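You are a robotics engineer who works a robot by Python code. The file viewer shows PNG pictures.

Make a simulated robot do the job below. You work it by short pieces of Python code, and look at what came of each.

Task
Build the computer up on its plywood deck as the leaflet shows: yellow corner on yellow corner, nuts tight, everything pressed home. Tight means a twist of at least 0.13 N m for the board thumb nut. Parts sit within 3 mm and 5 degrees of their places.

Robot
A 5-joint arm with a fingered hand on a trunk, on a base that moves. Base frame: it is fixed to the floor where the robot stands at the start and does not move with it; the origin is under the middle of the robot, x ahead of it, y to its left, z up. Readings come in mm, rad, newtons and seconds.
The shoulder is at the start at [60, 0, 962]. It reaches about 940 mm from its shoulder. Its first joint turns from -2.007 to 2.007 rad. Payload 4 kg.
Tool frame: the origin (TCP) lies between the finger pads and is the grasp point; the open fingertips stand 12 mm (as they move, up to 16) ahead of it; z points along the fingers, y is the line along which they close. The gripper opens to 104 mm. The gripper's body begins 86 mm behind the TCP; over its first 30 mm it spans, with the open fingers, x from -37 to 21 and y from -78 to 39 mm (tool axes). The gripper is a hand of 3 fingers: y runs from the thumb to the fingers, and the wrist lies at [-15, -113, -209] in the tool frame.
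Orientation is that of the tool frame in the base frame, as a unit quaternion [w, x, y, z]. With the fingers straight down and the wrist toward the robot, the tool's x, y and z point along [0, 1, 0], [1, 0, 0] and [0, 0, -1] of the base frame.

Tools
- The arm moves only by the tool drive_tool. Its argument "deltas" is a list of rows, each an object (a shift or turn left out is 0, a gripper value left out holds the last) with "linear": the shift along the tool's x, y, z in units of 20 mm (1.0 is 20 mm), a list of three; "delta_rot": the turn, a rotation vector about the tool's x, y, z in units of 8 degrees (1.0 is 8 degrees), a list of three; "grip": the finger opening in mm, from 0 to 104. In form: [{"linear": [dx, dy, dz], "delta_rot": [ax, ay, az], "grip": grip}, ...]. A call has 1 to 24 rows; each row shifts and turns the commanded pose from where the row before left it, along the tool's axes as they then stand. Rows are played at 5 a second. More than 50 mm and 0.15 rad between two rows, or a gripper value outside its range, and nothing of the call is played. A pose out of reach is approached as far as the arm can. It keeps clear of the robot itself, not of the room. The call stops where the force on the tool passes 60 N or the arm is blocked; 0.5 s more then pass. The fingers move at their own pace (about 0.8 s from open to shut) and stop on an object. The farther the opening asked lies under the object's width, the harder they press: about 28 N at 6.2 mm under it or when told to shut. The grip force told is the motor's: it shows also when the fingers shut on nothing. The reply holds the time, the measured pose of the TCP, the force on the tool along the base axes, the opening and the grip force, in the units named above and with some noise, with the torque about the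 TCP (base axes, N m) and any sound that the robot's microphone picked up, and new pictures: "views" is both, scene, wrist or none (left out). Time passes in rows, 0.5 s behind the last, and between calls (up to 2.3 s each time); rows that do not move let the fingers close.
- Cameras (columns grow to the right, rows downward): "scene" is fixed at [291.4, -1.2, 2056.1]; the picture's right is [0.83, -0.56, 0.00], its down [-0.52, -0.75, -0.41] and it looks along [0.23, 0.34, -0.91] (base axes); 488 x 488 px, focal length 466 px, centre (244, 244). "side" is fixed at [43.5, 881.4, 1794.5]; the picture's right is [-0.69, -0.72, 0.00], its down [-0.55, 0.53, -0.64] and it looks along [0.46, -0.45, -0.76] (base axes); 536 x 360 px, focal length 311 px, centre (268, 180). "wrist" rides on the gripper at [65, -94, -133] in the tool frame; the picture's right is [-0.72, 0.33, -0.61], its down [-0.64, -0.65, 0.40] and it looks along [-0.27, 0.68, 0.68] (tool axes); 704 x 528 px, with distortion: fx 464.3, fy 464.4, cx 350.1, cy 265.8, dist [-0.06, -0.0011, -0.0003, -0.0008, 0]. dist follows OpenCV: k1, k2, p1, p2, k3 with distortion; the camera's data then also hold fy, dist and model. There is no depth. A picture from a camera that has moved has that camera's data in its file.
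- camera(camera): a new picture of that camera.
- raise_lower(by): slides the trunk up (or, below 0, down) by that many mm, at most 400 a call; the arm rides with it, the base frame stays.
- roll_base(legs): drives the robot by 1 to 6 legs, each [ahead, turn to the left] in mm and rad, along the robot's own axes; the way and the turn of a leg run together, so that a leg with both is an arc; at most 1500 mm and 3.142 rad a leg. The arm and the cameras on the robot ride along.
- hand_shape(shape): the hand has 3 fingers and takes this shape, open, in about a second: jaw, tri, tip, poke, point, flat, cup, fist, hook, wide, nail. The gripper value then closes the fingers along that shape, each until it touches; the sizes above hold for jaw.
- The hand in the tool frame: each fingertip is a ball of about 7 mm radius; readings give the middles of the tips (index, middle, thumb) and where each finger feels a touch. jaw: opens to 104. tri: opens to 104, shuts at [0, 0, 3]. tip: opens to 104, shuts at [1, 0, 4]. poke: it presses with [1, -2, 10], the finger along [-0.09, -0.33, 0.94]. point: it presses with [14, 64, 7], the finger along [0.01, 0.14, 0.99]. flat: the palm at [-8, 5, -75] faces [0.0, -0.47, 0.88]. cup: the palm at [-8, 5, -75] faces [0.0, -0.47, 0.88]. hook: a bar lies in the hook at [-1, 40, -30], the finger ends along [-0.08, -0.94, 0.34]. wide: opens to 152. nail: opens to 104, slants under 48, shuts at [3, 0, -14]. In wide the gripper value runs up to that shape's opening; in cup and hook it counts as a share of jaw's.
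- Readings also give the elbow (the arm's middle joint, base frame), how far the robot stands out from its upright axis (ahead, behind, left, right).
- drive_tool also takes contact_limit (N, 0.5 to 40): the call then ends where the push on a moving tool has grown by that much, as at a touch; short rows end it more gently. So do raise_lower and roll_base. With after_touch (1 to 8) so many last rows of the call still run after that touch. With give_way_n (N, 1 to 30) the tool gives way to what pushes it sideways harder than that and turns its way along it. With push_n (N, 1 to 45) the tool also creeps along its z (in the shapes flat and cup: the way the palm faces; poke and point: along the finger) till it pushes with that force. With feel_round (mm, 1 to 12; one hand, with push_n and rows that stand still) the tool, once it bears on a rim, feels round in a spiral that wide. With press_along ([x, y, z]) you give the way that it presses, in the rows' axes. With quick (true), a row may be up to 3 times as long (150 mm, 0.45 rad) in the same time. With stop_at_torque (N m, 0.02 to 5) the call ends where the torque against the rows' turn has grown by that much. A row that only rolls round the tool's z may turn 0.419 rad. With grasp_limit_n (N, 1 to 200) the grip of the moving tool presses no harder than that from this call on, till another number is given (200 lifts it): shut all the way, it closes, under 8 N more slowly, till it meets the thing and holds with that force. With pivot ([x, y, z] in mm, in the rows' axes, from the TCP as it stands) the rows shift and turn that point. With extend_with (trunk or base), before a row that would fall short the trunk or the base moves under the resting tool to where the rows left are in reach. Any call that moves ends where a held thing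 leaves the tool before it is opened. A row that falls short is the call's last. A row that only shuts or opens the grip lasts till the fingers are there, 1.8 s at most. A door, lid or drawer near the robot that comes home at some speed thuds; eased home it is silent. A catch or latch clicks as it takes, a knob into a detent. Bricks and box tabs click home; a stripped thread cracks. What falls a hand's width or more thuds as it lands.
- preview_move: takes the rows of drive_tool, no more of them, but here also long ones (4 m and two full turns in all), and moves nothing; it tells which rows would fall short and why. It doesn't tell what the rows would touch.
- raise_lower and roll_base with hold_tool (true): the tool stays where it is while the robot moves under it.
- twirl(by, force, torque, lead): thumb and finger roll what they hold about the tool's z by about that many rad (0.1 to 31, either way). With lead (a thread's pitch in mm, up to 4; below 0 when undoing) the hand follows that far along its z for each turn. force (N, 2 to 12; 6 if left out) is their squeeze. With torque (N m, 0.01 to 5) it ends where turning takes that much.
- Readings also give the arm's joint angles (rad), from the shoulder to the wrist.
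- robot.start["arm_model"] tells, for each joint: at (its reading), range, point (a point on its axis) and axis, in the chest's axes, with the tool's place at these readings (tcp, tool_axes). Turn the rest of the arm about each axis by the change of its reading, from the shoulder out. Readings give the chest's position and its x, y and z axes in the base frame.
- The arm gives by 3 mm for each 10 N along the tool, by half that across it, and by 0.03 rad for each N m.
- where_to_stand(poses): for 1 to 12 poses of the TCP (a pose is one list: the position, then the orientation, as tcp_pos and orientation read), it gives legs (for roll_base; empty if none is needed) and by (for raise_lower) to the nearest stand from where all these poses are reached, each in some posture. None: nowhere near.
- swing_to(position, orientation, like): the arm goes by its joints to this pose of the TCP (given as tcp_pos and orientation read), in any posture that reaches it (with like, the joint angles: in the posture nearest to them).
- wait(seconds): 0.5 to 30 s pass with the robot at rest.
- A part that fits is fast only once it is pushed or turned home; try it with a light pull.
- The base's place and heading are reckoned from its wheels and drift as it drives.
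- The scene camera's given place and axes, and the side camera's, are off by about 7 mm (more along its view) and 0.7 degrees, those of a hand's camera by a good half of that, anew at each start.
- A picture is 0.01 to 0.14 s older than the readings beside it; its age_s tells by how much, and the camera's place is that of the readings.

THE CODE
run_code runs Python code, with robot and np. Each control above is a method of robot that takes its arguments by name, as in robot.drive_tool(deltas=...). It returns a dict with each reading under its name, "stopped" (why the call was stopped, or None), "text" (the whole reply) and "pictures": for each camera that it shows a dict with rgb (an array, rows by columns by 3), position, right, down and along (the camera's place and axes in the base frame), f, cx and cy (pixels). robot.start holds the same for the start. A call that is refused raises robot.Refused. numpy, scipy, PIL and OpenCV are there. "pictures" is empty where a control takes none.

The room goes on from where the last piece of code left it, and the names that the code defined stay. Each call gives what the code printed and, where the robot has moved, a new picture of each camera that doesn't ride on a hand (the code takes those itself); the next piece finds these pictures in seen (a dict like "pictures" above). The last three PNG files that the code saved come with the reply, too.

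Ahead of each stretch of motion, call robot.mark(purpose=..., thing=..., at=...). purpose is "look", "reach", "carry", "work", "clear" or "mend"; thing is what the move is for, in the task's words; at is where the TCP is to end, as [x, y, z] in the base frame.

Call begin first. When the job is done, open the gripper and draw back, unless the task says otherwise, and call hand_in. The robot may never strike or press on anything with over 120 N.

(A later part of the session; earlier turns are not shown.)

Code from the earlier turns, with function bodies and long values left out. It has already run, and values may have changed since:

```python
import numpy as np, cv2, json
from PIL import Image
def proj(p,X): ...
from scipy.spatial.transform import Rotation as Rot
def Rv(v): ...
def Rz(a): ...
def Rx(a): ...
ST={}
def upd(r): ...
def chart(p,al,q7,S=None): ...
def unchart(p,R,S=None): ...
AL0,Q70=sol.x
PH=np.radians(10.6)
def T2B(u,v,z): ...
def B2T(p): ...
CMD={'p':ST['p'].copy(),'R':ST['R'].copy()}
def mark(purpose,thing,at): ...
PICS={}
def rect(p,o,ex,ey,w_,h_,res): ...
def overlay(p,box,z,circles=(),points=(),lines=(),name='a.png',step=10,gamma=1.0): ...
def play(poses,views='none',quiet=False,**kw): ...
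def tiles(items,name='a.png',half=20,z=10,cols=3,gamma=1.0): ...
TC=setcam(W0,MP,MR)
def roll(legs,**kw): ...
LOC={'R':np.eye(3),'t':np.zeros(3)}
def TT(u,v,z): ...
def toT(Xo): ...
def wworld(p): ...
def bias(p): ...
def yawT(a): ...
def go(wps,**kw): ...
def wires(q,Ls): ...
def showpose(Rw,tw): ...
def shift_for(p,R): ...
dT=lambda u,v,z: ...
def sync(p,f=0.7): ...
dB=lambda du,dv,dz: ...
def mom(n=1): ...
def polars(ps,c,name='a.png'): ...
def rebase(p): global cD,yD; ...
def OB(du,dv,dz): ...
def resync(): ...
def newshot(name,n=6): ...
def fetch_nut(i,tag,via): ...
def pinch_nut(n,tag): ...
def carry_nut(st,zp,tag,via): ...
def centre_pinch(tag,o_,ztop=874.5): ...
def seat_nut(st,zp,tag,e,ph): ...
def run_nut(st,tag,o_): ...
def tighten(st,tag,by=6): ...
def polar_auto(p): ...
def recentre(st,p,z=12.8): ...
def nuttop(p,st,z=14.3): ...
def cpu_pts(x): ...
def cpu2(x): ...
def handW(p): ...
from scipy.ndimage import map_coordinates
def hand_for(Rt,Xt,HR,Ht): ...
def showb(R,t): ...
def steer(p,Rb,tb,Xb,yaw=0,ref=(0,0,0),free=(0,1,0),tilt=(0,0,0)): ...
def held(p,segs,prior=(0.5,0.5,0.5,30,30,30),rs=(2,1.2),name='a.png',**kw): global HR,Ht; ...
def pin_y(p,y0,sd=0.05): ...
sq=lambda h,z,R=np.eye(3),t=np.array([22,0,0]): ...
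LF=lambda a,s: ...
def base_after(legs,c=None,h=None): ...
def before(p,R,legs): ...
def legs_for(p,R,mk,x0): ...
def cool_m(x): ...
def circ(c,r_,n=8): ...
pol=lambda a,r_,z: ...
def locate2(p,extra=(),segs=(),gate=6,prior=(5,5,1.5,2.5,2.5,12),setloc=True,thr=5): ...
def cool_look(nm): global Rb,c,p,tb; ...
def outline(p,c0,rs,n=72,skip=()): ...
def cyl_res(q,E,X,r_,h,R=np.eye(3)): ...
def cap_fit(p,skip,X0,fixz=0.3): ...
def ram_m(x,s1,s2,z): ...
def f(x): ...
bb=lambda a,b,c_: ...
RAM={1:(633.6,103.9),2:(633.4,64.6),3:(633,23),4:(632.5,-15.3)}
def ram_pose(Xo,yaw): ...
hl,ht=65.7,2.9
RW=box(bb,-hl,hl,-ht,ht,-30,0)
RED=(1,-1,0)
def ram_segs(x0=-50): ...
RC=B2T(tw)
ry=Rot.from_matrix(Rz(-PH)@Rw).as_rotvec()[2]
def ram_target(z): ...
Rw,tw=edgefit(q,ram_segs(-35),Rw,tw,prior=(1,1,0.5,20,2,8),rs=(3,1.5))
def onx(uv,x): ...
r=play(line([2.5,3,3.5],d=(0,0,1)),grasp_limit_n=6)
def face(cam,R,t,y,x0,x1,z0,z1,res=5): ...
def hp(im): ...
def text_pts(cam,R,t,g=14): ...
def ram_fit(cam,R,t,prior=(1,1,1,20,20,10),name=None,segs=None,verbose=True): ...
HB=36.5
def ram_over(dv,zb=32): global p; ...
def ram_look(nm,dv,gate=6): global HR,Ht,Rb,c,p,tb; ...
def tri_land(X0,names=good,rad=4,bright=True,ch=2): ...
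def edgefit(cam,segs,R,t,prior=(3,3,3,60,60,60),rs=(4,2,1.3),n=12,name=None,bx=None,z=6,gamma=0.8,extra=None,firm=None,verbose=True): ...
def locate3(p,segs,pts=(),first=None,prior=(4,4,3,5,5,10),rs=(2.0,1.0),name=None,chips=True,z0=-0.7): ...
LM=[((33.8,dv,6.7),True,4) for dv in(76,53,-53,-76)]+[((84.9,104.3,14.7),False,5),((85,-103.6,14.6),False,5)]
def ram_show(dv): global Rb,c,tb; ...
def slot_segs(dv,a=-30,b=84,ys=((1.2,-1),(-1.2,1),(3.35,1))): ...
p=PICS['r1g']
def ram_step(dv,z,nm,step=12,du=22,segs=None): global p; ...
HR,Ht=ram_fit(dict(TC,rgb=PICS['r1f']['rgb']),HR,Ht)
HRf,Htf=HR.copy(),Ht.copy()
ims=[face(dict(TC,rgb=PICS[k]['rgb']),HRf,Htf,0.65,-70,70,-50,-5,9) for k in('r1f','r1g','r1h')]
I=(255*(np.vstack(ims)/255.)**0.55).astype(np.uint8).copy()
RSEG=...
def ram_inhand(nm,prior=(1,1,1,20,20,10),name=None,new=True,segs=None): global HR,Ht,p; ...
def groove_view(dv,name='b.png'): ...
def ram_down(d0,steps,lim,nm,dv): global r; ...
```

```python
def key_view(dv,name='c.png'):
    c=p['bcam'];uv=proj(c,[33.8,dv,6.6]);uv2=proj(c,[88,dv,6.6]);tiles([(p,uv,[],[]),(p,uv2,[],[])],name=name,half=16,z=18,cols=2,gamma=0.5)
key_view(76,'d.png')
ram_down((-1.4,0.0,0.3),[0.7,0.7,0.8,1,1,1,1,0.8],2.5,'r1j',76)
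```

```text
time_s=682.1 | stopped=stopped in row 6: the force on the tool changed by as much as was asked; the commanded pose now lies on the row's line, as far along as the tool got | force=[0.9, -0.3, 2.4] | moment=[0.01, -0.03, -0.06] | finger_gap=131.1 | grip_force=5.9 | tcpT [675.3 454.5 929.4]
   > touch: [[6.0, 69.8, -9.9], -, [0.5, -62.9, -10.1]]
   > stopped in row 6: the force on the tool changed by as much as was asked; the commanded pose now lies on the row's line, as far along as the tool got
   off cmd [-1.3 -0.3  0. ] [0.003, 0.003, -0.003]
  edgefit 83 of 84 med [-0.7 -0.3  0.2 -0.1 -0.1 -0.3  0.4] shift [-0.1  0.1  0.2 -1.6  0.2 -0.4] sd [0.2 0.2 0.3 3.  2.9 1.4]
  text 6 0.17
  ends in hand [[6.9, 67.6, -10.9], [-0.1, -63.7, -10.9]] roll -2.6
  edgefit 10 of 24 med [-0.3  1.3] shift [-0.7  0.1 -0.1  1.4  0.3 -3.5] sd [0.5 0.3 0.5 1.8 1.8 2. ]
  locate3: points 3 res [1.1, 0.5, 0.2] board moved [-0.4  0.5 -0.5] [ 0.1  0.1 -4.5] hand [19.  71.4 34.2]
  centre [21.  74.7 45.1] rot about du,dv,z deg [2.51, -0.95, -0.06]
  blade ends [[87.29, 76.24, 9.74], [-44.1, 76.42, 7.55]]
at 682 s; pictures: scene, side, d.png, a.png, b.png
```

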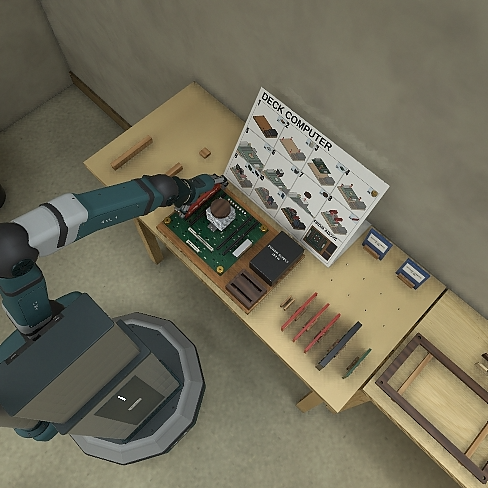

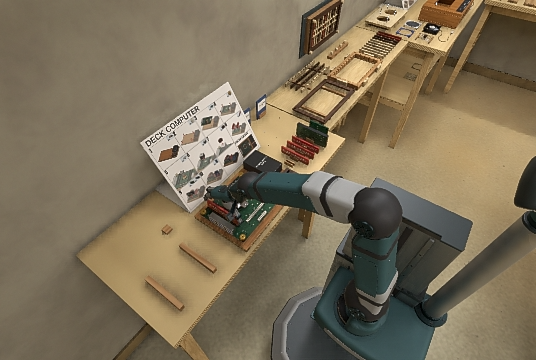

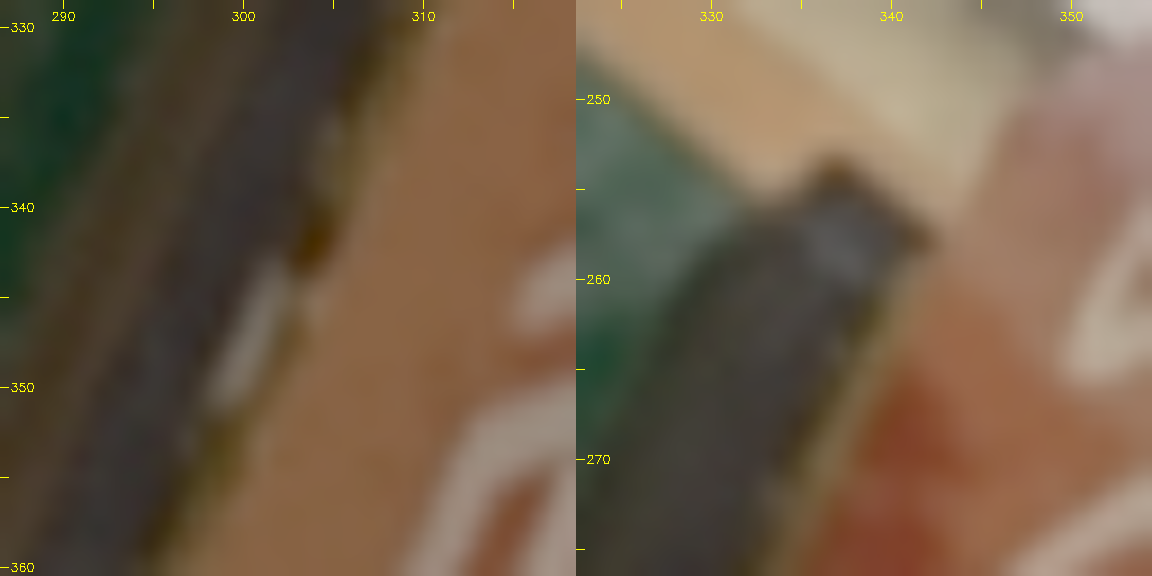

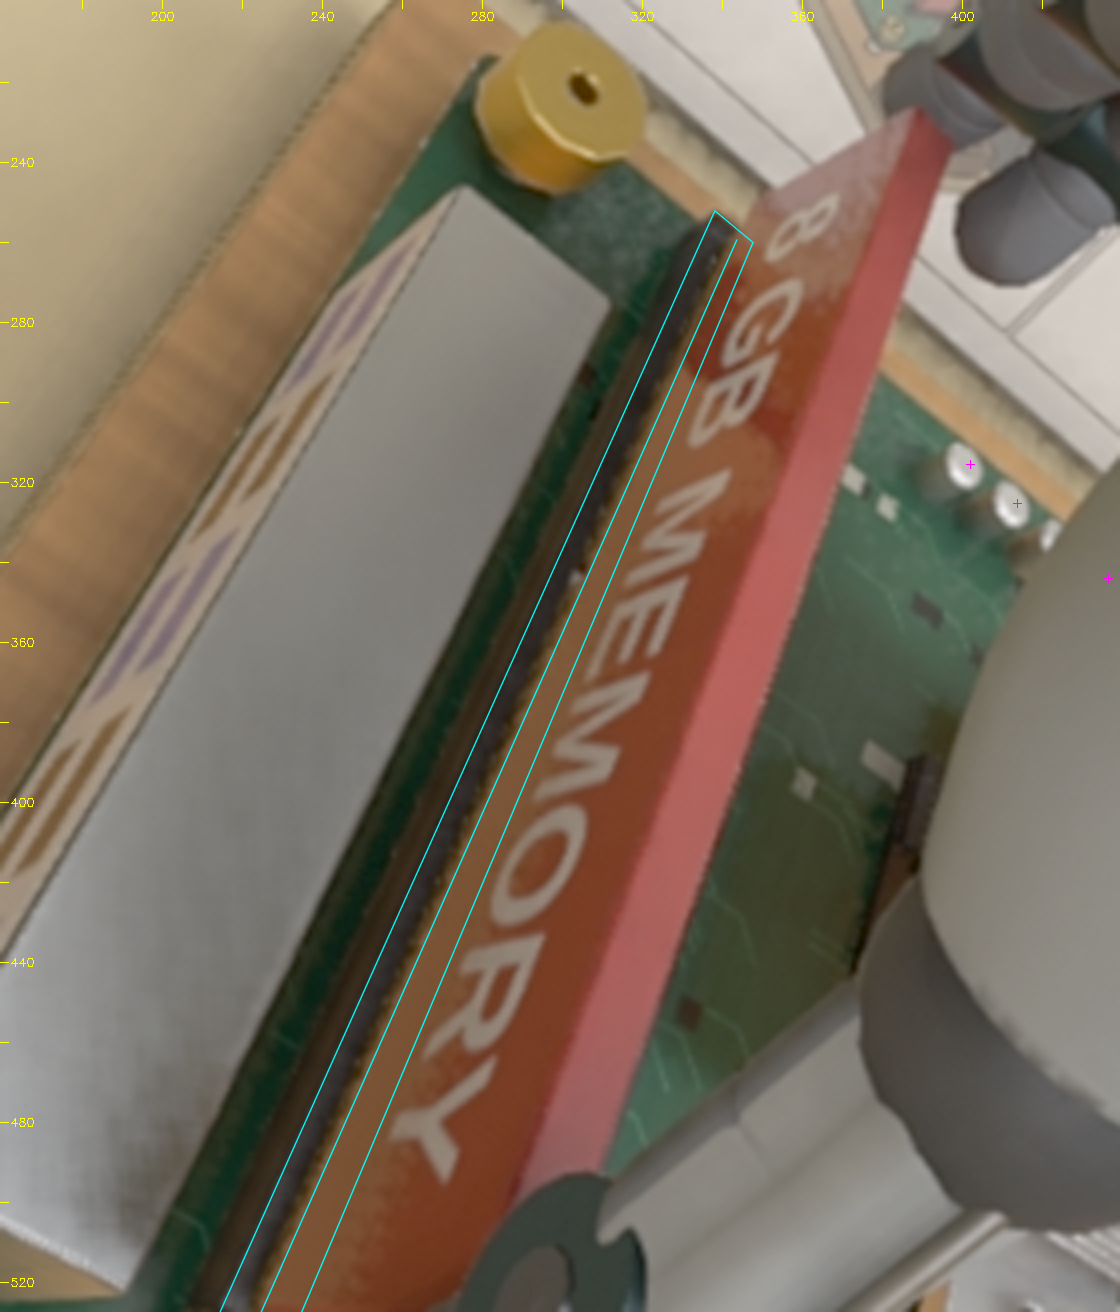

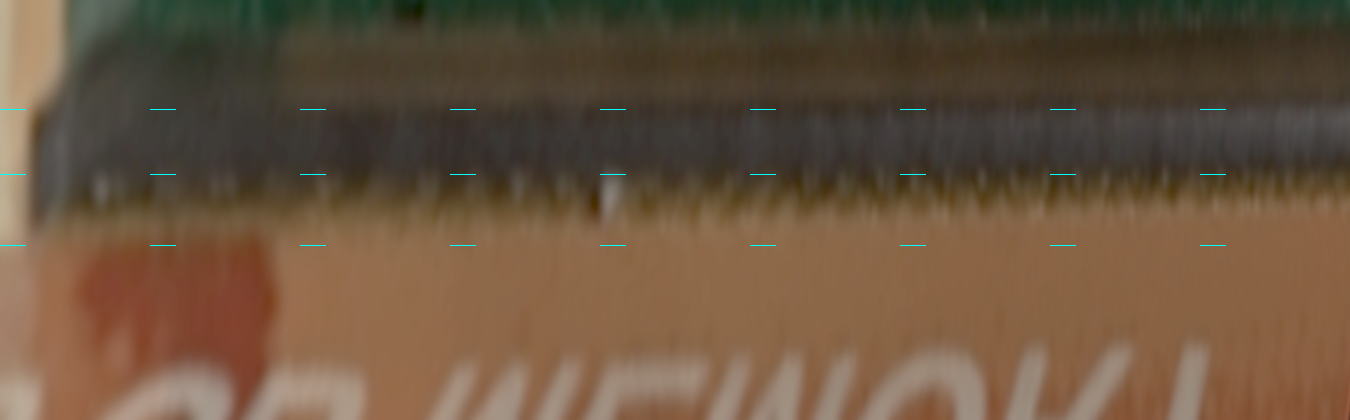

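```python
key_view(76,'d.png')
p1=CMD['p'].copy();P=[]
for d in [(-0.7,0.3,-0.5),(-0.6,0.3,-0.8),(0,0,-1),(0,0,-1),(0,0,-1),(0,0,-1),(0,0,-1)]: p1=p1+dB(*d);P.append((p1.copy(),CMD['R'],None))
r=play(P,contact_limit=6)
ram_inhand('r1k',prior=(0.5,0.5,0.7,8,30,3));locate3(p,slot_segs(76,ys=((3.35,1),)),LM,rs=(2.2,1.3));ram_show(76);groove_view(76)
```

```text
time_s=684.0 | stopped=None | force=[1.4, -0.6, 7.6] | moment=[0.05, 0.0, 0.0] | finger_gap=131.3 | grip_force=5.6 | tcpT [675.5 455.1 925.6]
   > touch: [[6.2, 69.9, -12.4], -, [0.3, -63.3, -13.3]]
   off cmd [ 0.2 -0.1  2.5] [0.004, -0.001, -0.004]
  edgefit 79 of 84 med [-0.7 -0.3 -0.  -0.3 -0.3 -0.2  0.4] shift [ 0.1 -0.1 -0.1  1.6 -0.9  0.8] sd [0.2 0.2 0.3 2.9 2.9 1.4]
  text 6 0.14
  ends in hand [[6.9, 67.7, -12.6], [-0.2, -63.5, -13.9]] roll -3.2
  edgefit 10 of 24 med [-0.2  1.3] shift [-0.3  0.3 -0.2  0.   0.2 -1.5] sd [0.3 0.2 0.4 1.6 1.8 2.1]
  locate3: points 5 res [0.6, 1.5, 2.2, 0.4, 0.6] board moved [-0.5  1.1 -1.1] [-0.8  0.3  4. ] hand [19.1 70.5 30.4]
  centre [21.1 73.7 43.7] rot about du,dv,z deg [3.24, -0.73, -0.24]
  blade ends [[87.23, 75.47, 8.1], [-44.16, 76.08, 6.46]]
at 684 s; pictures: scene, side, d.png, a.png, b.png
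```

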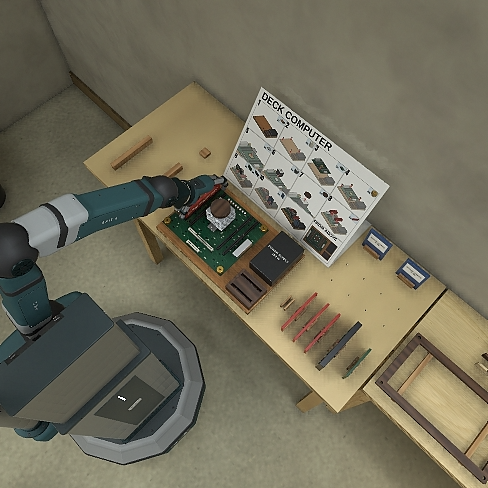

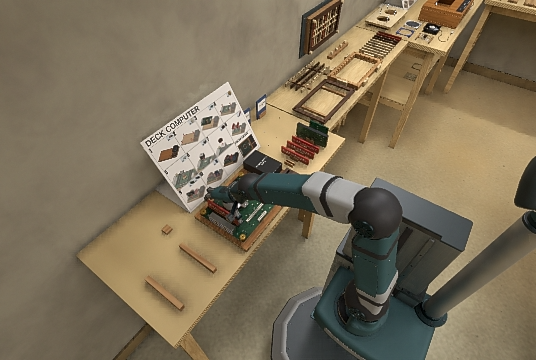

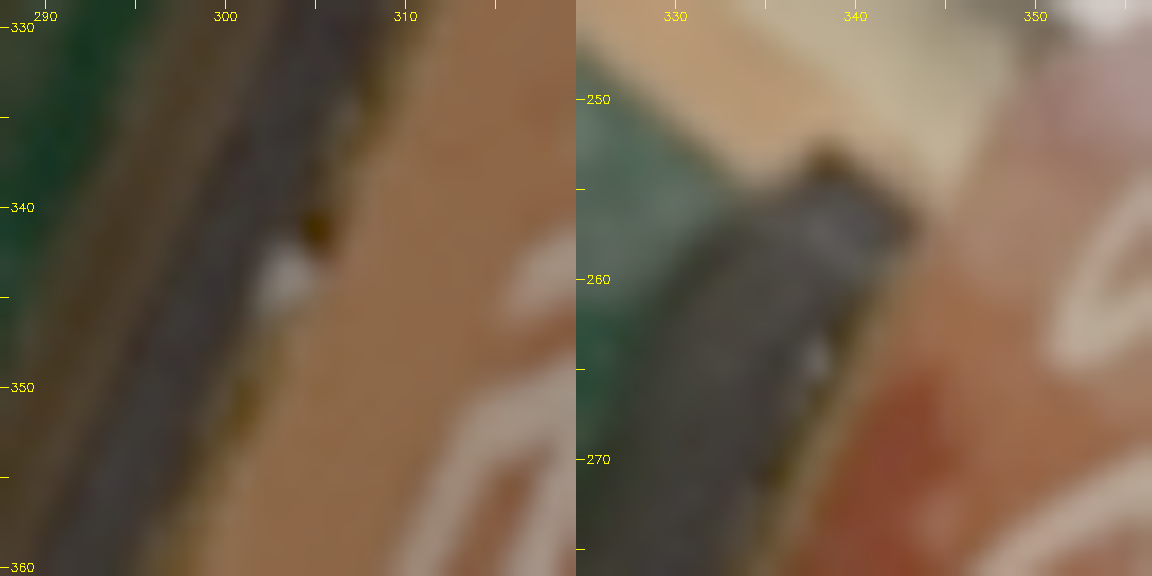

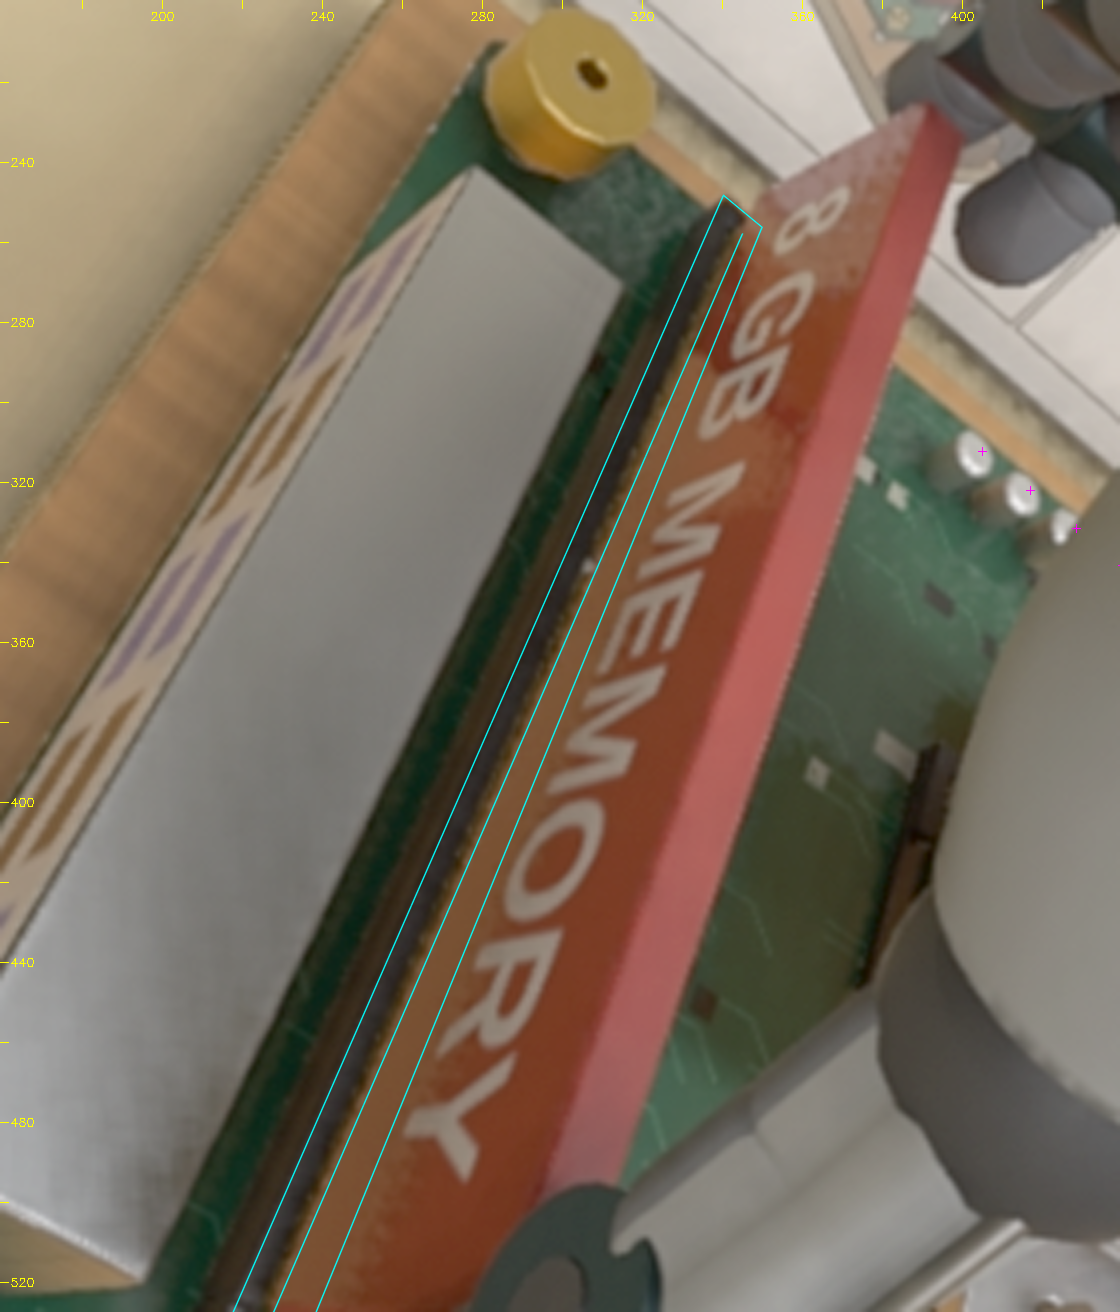

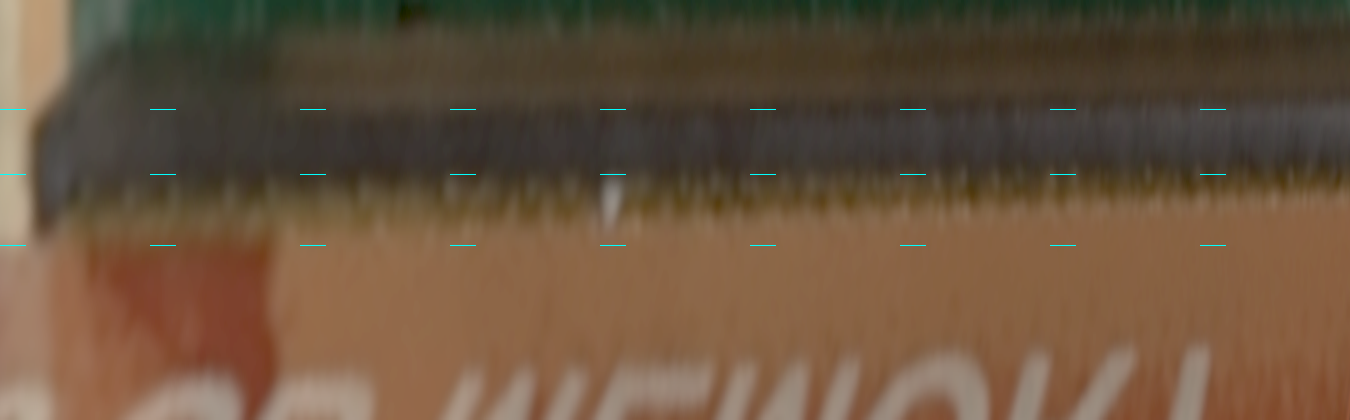

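```python
mark('work','memory stick',CMD['p']-[0,0,6])
p1=CMD['p'].copy();P=[]
for d in [(0.2,0.8,-0.3),(0.2,0.8,-1),(0,0,-1.3),(0,0,-1.3),(0,0,-1.3),(0,0,-1.3),(0,0,-1.3),(0,0,-1.2)]: p1=p1+dB(*d);P.append((p1.copy(),CMD['R'],None))
r=play(P,contact_limit=11,grasp_limit_n=15)
ram_inhand('r1l',prior=(0.7,0.7,1.5,10,30,3));locate3(p,slot_segs(76,ys=((3.35,1),)),LM,rs=(2.2,1.3));ram_show(76);groove_view(76)
```

```text
time_s=686.0 | stopped=None | force=[-0.6, -0.6, 16.0] | moment=[0.08, -0.15, -0.01] | finger_gap=129.6 | grip_force=15.5 | tcpT [675.6 456.5 921.6]
   > touch: [[5.8, 69.1, -13.5], -, [-0.5, -63.0, -13.7]]
   off cmd [-0.1 -0.3  7.5] [0.005, -0.009, -0.004]
  edgefit 83 of 84 med [-0.8 -0.6 -0.1 -0.1 -0.3 -0.1 -0.3] shift [  0.2   0.1  -0.    0.9 -10.9  -0.9] sd [0.2 0.2 0.3 3.4 2.6 1.6]
  text 6 0.15
  ends in hand [[6.2, 67.5, -14.6], [-0.7, -63.7, -14.5]] roll -1.4
  edgefit 0 of 24 med [-1.3  1.3] shift [-0.3  0.3  0.3 -0.6  0.6 -3.4] sd [0.5 0.4 0.5 1.8 1.8 4.2]
  locate3: points 4 res [0.7, 0.5, 0.1, 0.1] board moved [-0.3 -0.3 -0.7] [ 0.1  0.3 -9.4] hand [18.5 72.4 26.3]
  centre [20.  75.1 40.9] rot about du,dv,z deg [1.41, -1.77, 0.16]
  blade ends [[86.82, 76.17, 6.49], [-44.51, 75.86, 2.44]]
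at 686 s; pictures: scene, side, a.png, b.png
```

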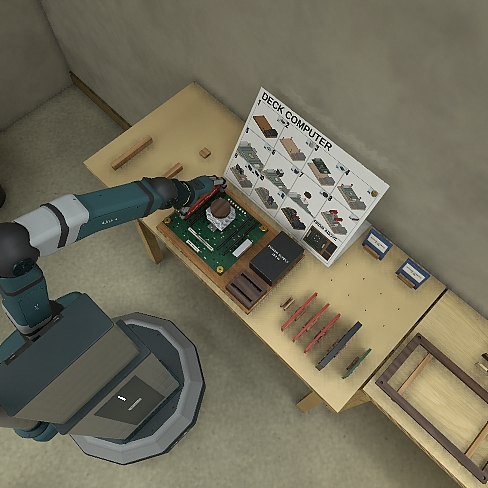

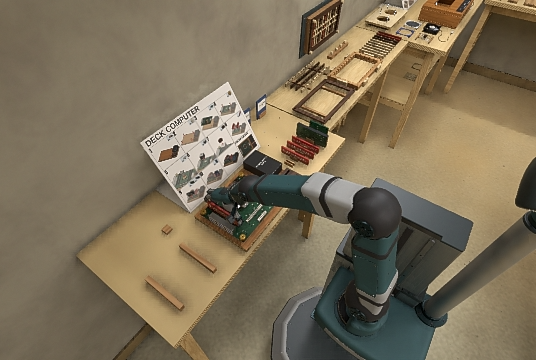

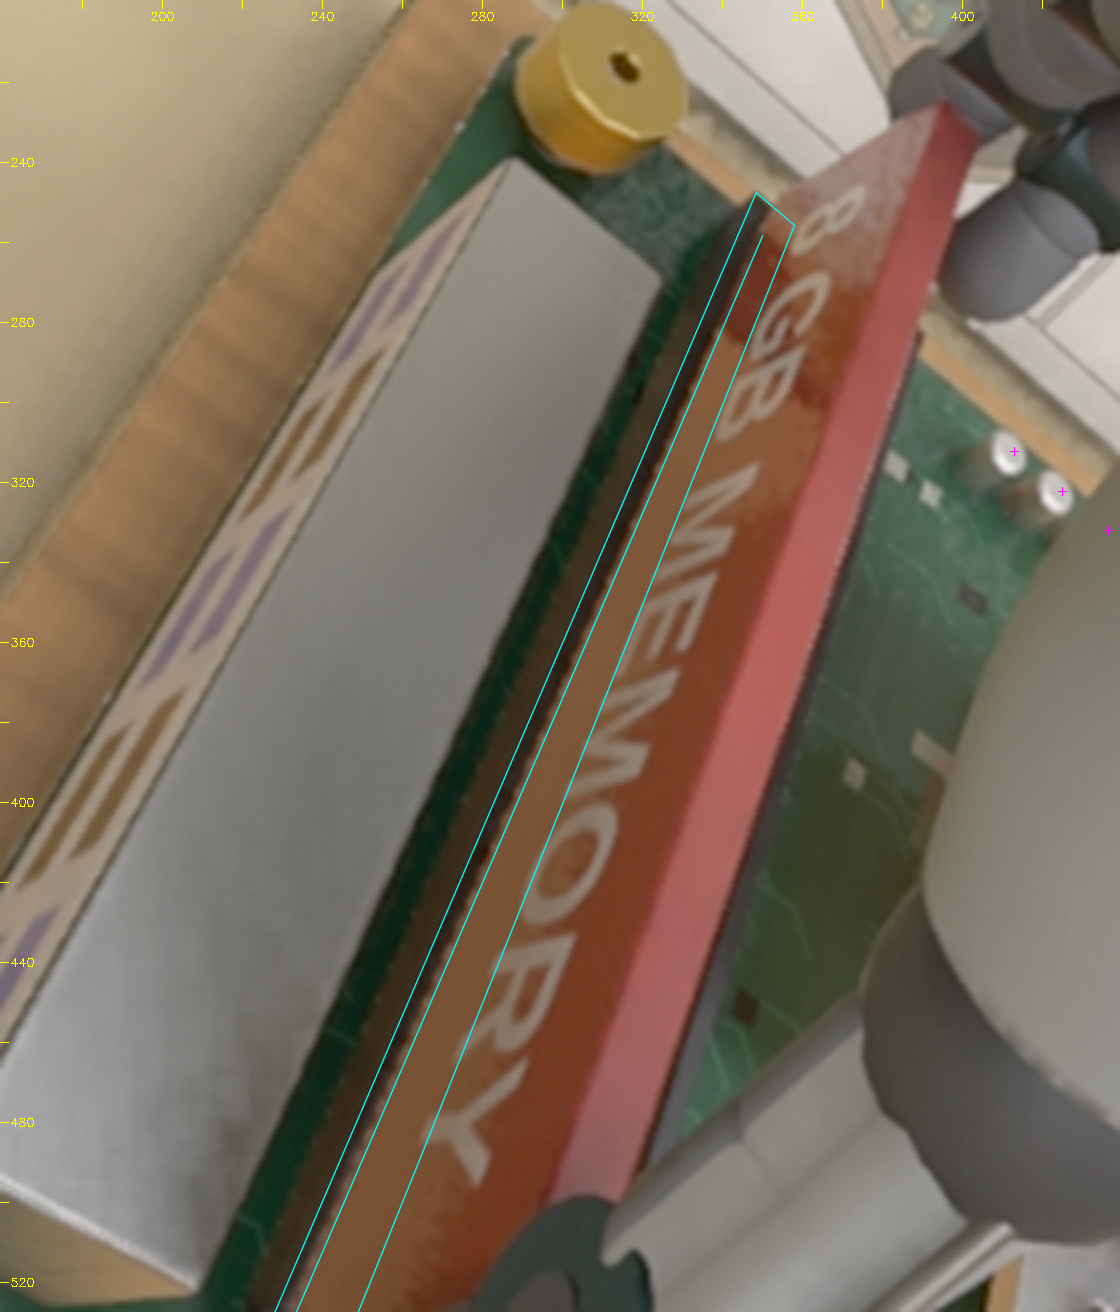

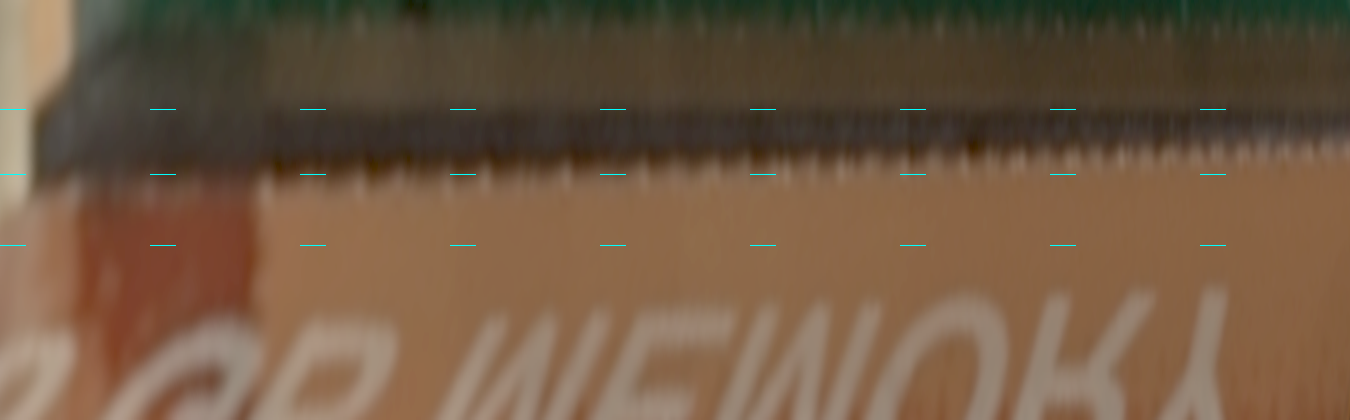

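```python
def tip_rows(angs,dz,piv=(0,-64,-14)):
    "pitch the hand about a tool point; >0 lowers the finger side"
    P=[];p0,R0=CMD['p'].copy(),CMD['R'].copy();pv=p0+R0@np.array(piv,float);_,_,_,psi=unchart(p0,R0);ax=Rz(psi)@[0,1.,0];a=0;z=0
    for da,d in zip(angs,dz): a+=da;z+=d;M=Rv(a*ax);P.append((pv+M@(p0-pv)-[0,0,z],M@R0,None))
    return P
r=play(tip_rows([0.009]*6,[0.3]*6),contact_limit=12,grasp_limit_n=22)
ram_inhand('r1m',prior=(0.7,0.7,1.5,15,30,3));locate3(p,slot_segs(76,ys=((3.35,1),)),LM,rs=(2.2,1.3));ram_show(76);groove_view(76)
```

```text
time_s=687.5 | stopped=None | force=[-2.5, -0.2, 19.7] | moment=[0.13, -0.25, 0.03] | finger_gap=127.4 | grip_force=22.5 | tcpT [674.8 456.8 918. ]
   > touch: [[7.1, 70.4, -16.3], -, [0.5, -61.4, -15.2]]
   > heard: snap
   off cmd [-0.1 -0.2  9.2] [0.009, -0.021, -0.004]
  edgefit 84 of 84 med [-0.6 -0.5 -0.  -0.1 -0.3 -0.  -0.3] shift [ 0.1 -0.1 -0.1  0.7 -0.5  0.2] sd [0.2 0.2 0.3 3.4 2.6 1.7]
  text 6 0.11
  ends in hand [[7.1, 68.4, -17.0], [0.1, -62.8, -15.5]] roll 0.3
  edgefit 20 of 24 med [-0.  -0.7] shift [-0.1  0.1  0.3 -0.8  0.   3.2] sd [0.4 0.3 0.5 1.8 1.8 2. ]
  locate3: points 4 res [0.4, 1.1, 0.2, 0.1] board moved [ 1.1 -0.9 -0.9] [0.4 0.1 6.6] hand [17.7 73.7 23.4]
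  centre [20.9 77.1 39.6] rot about du,dv,z deg [-0.12, 0.09, -0.18]
  blade ends [[86.53, 76.79, 2.95], [-44.87, 77.21, 3.17]]
at 688 s; pictures: scene, side, a.png, b.png
```

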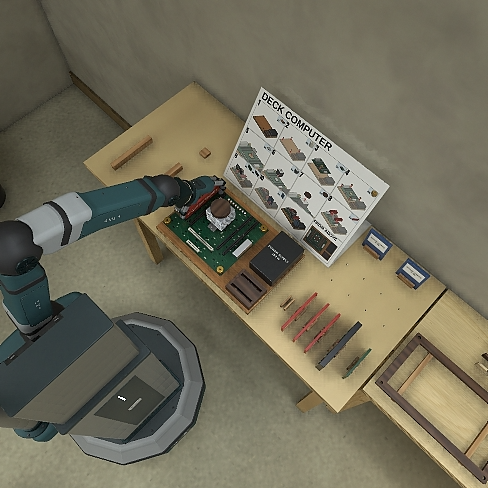

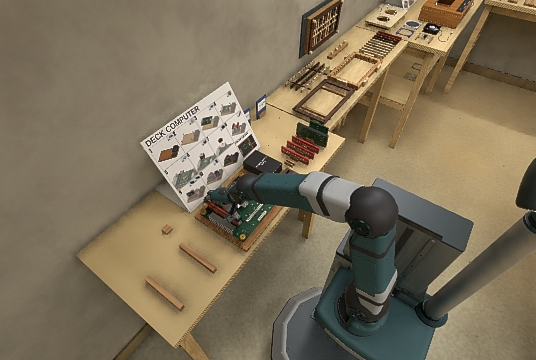

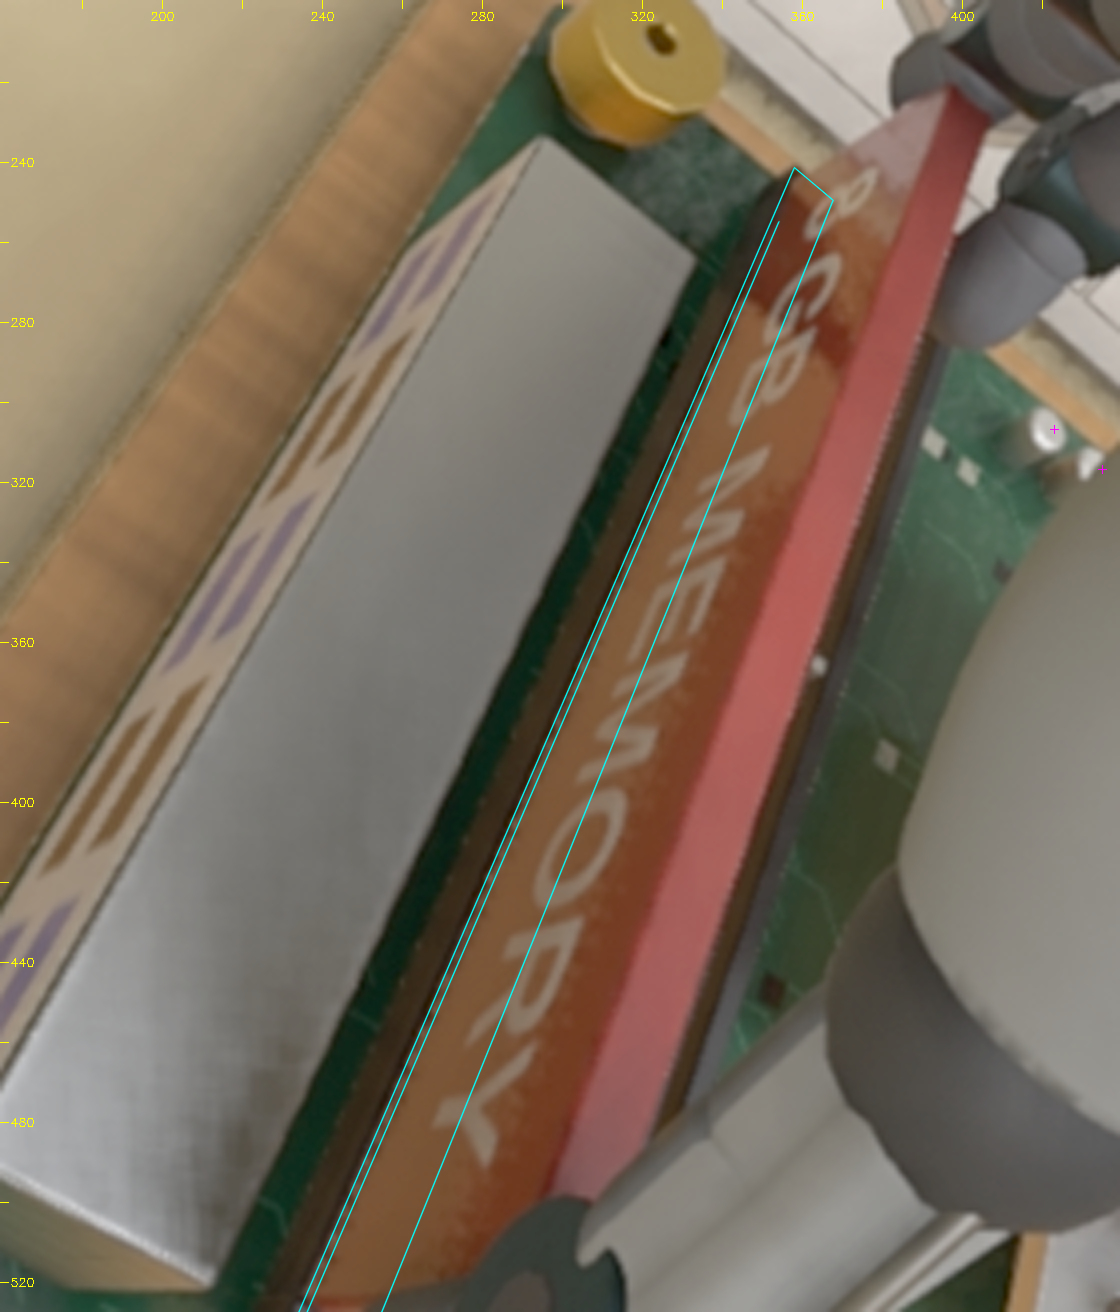

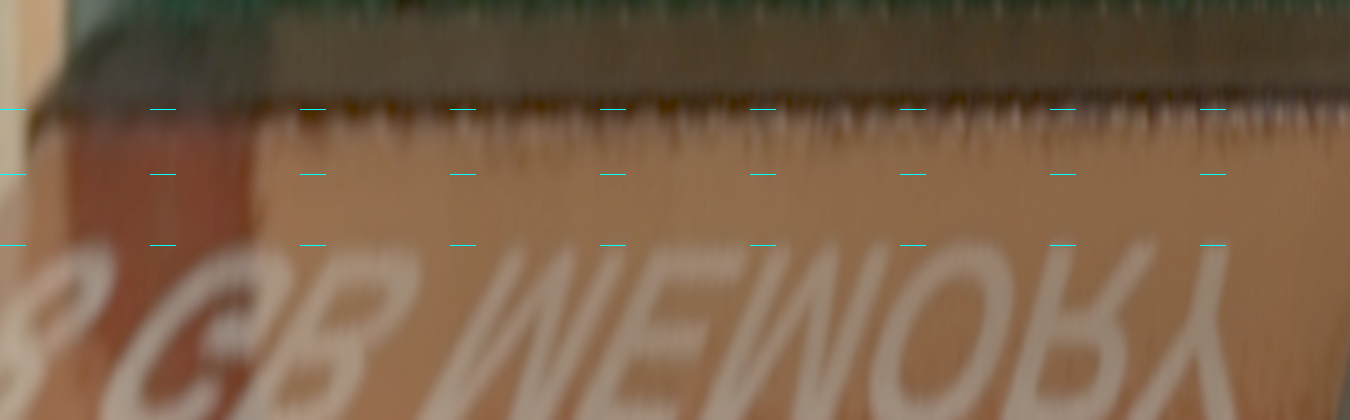

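```python
def ram_release(t0=None):
    mark('clear','memory stick',CMD['p']+[0,0,60])
    resync();al,q7,_,_=unchart(CMD['p'],CMD['R'])
def ram_leave(unload,u_next=633,z=1000):
    mark('clear','memory stick',CMD['p']+[0,0,80])
    p1=CMD['p']+[0,0,unload];R1=chart(p1,AL0,unchart(CMD['p'],CMD['R'])[1])[0]
    play([(p1,R1,148),(p1,R1,148)],quiet=True);t0=toT(CMD['p'])
    go([(p1+[0,0,30],AL0,0),(TT(u_next,t0[1]+1,z),AL0,0)],step=40,grip=150,quiet=True)
def ram_fetch(i):
    global p,Rw,tw
    pR,RR=ram_pose(TT(*RAM[i],932),yawT(0));mark('reach','memory stick',pR-[0,0,46]);s_=shift_for(pR,RR)
    r=roll([(s_,0)])
    go([(pR+dT(0,0,25),AL0,0),(pR,AL0,0)],step=35,quiet=True)
    p=newshot('r%da'%i,8);q=wworld(p);print(' bias',bias(p))
    Rw,tw=Rz(PH)@Rx(-0.02),T2B(*RAM[i],897.3)
    # coarse search for the stick's top face
    red=p['rgb'].astype(float);red=red[...,0]-red[...,1];G=np.array([[x,y,0] for x in np.linspace(-40,64,27) for y in(-2,0,2)]);O=np.array([[x,y,0] for x in np.linspace(-40,64,27) for y in(-4.5,)]+[[68,y,0] for y in np.linspace(-2,2,9)]);best=(-1e9,)
    for du in np.arange(-10,10.1,1):
        for dv in np.arange(-14,14.1,0.5):
            f_=lambda X:map_coordinates(red,proj(q,X@Rw.T+tw+T2B(du,dv,0)).T[::-1],order=1)
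            g=f_(G);sc=g.mean()+0.3*g[-3:].mean()-f_(O).mean()
            if sc>best[0]: best=(sc,du,dv)
    print(' coarse',best);tw=tw+T2B(best[1],best[2],0)
    Rw,tw=edgefit(q,ram_segs(),Rw,tw,prior=(2,2,0.15,25,0.5,15),rs=(3,1.5),name='a.png',z=3.5);showpose(Rw,tw)
ram_leave(9);p=newshot('r1n',6);overlay(p,(0,0,704,528),1.5,step=50,name='b.png',gamma=0.8)
ram_fetch(2)
```

```text
time_s=692.2 | stopped=None | force=[-0.7, -0.1, 0.1] | moment=[0.0, 0.02, 0.01] | finger_gap=151.5 | grip_force=0.0 | tcpT [633.4  53.9 998.7]
   base [157.9  12.1  88.6] shoulder [159.4  72.  961.7] odo [155.2, 40.7, 1.73] stands [286.0, 286.0, 326.0, 569.0] off cmd [-0.2  0.1  0.3] [-0.0, 0.003, -0.002]
 bias [ 0.4  0.2 -2.1]
 coarse (np.float64(115.58555072236906), np.float64(-2.0), np.float64(-2.5))
  edgefit 95 of 96 med [-0.2  0.  -0.  -0.  -0.1  0.1  0.1  0.1] shift [ 0.4 -0.1  0.   3.4  0.  -8.5] sd [0.2 0.1 0.1 2.6 0.5 0.9]
  centre [631.8  61.9 897.3] rot about u,v,z deg [-0.95, -0.03, -0.49]
at 693 s; pictures: scene, side, b.png, a.png
```

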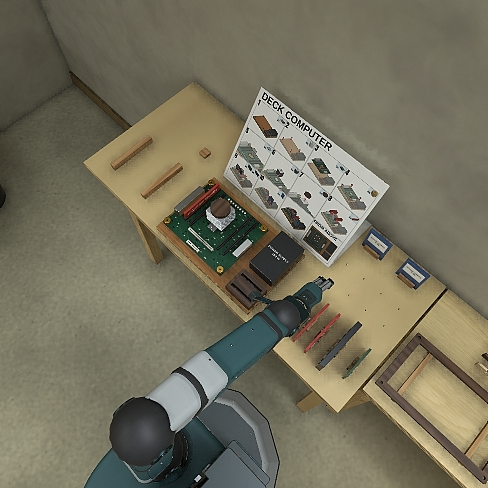

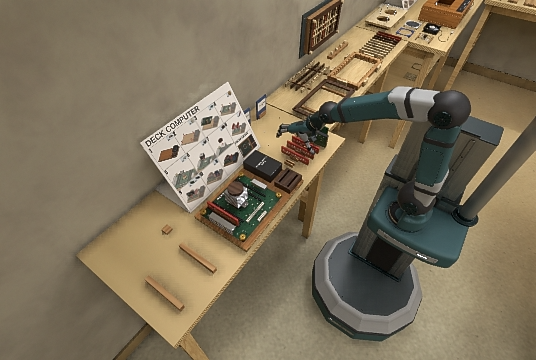

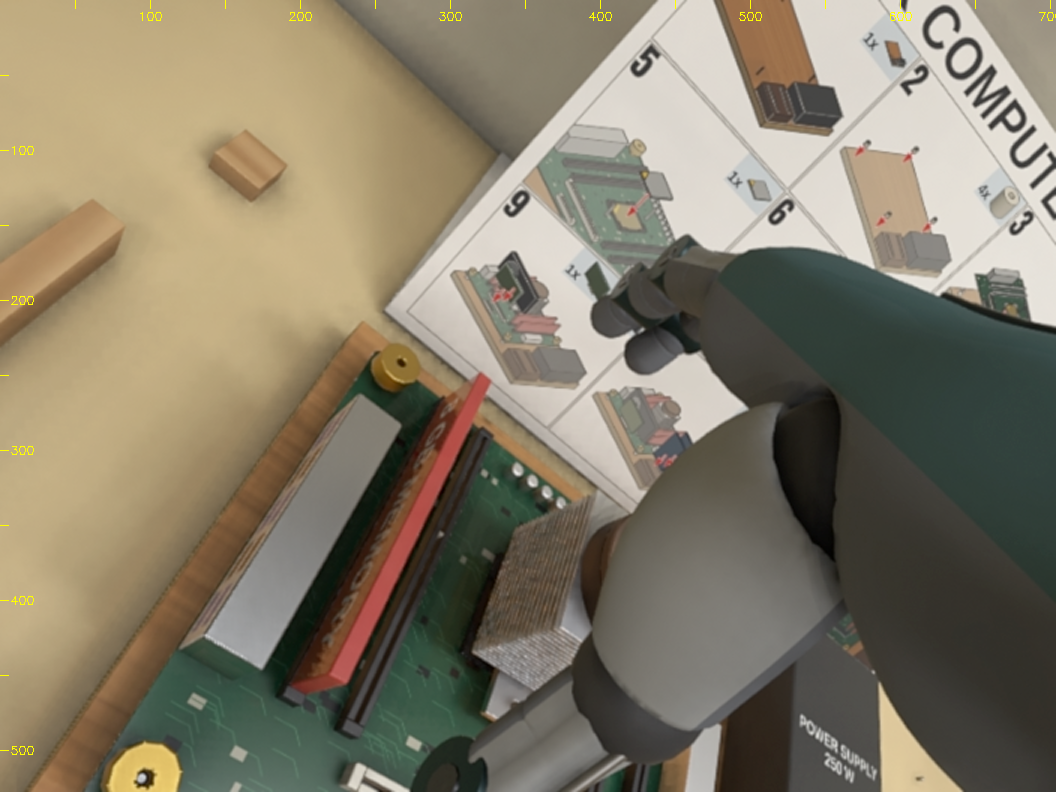

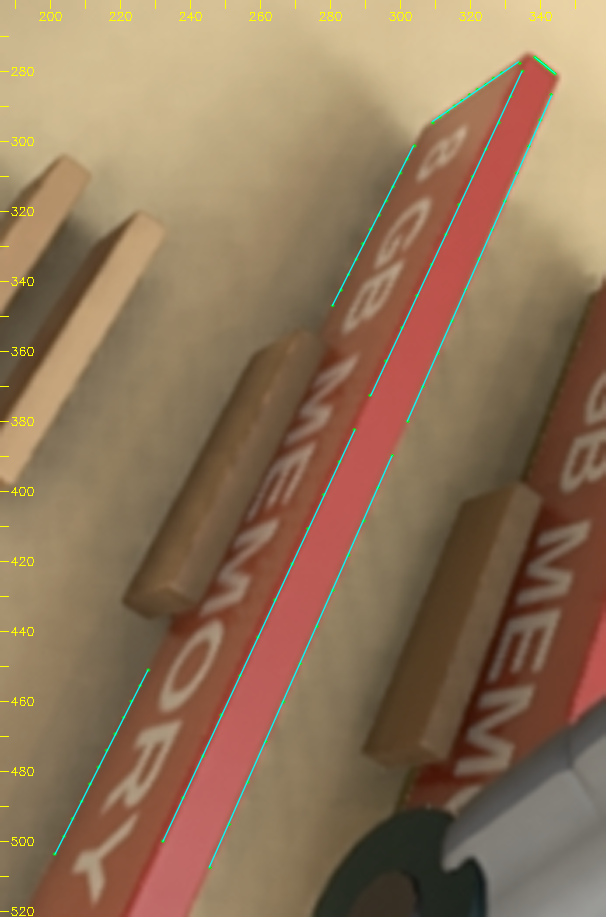

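```python
def ram_grip(i):
    global p,Rw,tw,RC,ry,HR,Ht,r
    sync(p,0.8);RC=B2T(tw);ry=Rot.from_matrix(Rz(-PH)@Rw).as_rotvec()[2]
    pR,al,q7=ram_target(889.3)
    go([(pR+[0,0,18],al,q7),(pR,al,q7)],step=20,grip=144,quiet=True)
    p=newshot('r%db'%i,6);q=wworld(p);ph,Rh=handW(p)
    Rw,tw=edgefit(q,ram_segs(-35),Rw,tw,prior=(1,1,0.2,10,0.5,5),rs=(3,1.5))
    tp=np.array([Rw.T@(ph+Rh@np.array(t_)-tw) for t_ in [(5.9,77.4,-10),(0,-78,-11)]]);print(' tips in stick',np.round(tp,1).tolist())
    e=-tp.mean(0);assert np.abs(tp[:,1]).max()<3.5 and abs(e[0])<4
    p1=CMD['p']+LOC['R']@Rw@np.array([e[0]*(abs(e[0])>1),0.8*e[1]*(abs(e[1])>0.7),-4.0+e[2]])
    r=play([(p1,CMD['R'],136),(p1,CMD['R'],122),(p1,CMD['R'],122)],grasp_limit_n=7)
    assert r['grip_force']>5
    ph1=ph+(p1-p['cp'])@LOC['R'];HR,Ht=Rh.T@Rw,Rh.T@(tw-ph1)
def ram_lift(i,dv):
    mark('carry','memory stick',OB(22,dv,26))
    al,q7,_,_=unchart(CMD['p'],CMD['R']);t0=toT(CMD['p'])
    go([(TT(t0[0],t0[1],902),al,q7),(TT(t0[0]+1,t0[1],930),al,q7),(TT(t0[0]+14,t0[1],985),al,q7),(TT(668,t0[1]-1,1016),al,q7)],step=30)
    ram_inhand('r%df'%i,prior=(1,1,1.5,20,30,8))
    im=face(dict(TC,rgb=p['rgb']),HR,Ht,0.7,-70,70,-42,-22,10);Image.fromarray((255*(im/255.)**0.6).astype(np.uint8)).save('a.png')
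ram_grip(2);ram_lift(2,53)
```

```text
lean 0.22
  edgefit 95 of 96 med [-0.1  0.1 -0.  -0.  -0.1  0.   0.2  0.1] shift [-1.4  0.1 -0.1 -9.1  0.  -1.5] sd [0.3 0.1 0.2 2.4 0.5 1. ]
 tips in stick [[79.1, -0.7, -3.9], [-76.4, 0.6, -2.6]]
time_s=695.3 | stopped=None | force=[0.6, 0.0, 1.6] | moment=[0.03, -0.02, 0.0] | finger_gap=136.6 | grip_force=6.6 | tcpT [631.1  52.2 883.8]
   > mean force: [0.03, 0.15, 0.65]
   > touch: [[6.2, 68.4, -12.9], -, [-0.9, -65.3, -13.2]]
   off cmd [ 0.7 -0.2  1.2] [0.002, 0.003, -0.002]
time_s=696.4 | stopped=stopped in row 4: the held thing left the tool; the commanded pose is now the measured one | force=[-0.1, -0.8, 0.0] | moment=[0.02, -0.01, -0.03] | finger_gap=124.6 | grip_force=6.1 | tcpT [631.9  52.8 923.7]
   > stopped in row 4: the held thing left the tool; the commanded pose is now the measured one
   off cmd [0. 0. 0.] [0.0, 0.0, 0.0]
Traceback (most recent call last):
  File "code208", line 20, in <module>
    ram_grip(2);ram_lift(2,53)
                ~~~~~~~~^^^^^^
  File "code208", line 17, in ram_lift
    go([(TT(t0[0],t0[1],902),al,q7),(TT(t0[0]+1,t0[1],930),al,q7),(TT(t0[0]+14,t0[1],985),al,q7),(TT(668,t0[1]-1,1016),al,q7)],step=30)
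    ~~^^^^^^^^^^^^^^^^^^^^^^^^^^^^^^^^^^^^^^^^^^^^^^^^^^^^^^^^^^^^^^^^^^^^^^^^^^^^^^^^^^^^^^^^^^^^^^^^^^^^^^^^^^^^^^^^^^^^^^^^^^^^^^^^^
  File "code45", line 14, in go
    if r['stopped']: raise Stop(r['stopped'])
                     ^^^^^^^^^^^^^^^^^^^^^^^^
Stop: stopped in row 4: the held thing left the tool; the commanded pose is now the measured one
at 696 s; pictures: scene, side
```

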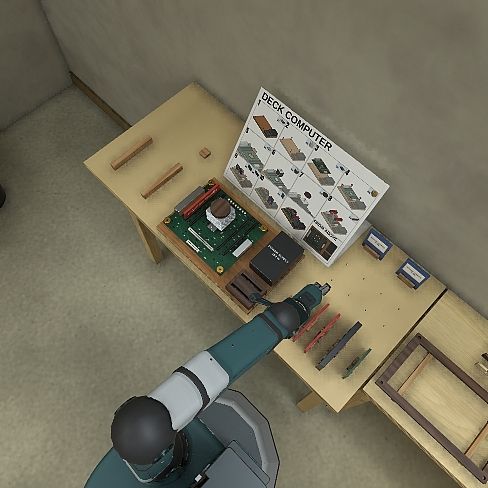

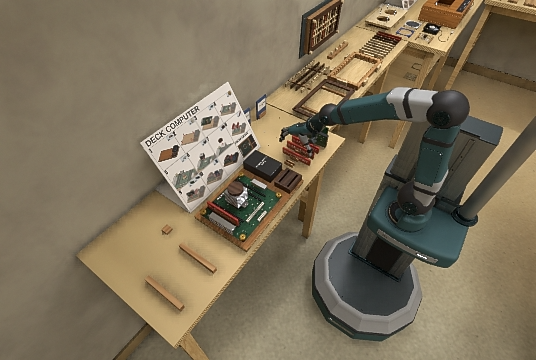

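```python
p=newshot('r2x',6);print(ST['r']['fingertips']);q=wworld(p)
overlay(p,(0,0,704,528),2,step=50,gamma=0.8,lines=wires(q,[l@Rw.T+tw for l in RW]))
```

```text
[[6.1, 68.2, -2.7], [-10.9, 69.6, -1.7], [0.5, -68.4, -4.0]]
at 696 s; pictures: a.png
```

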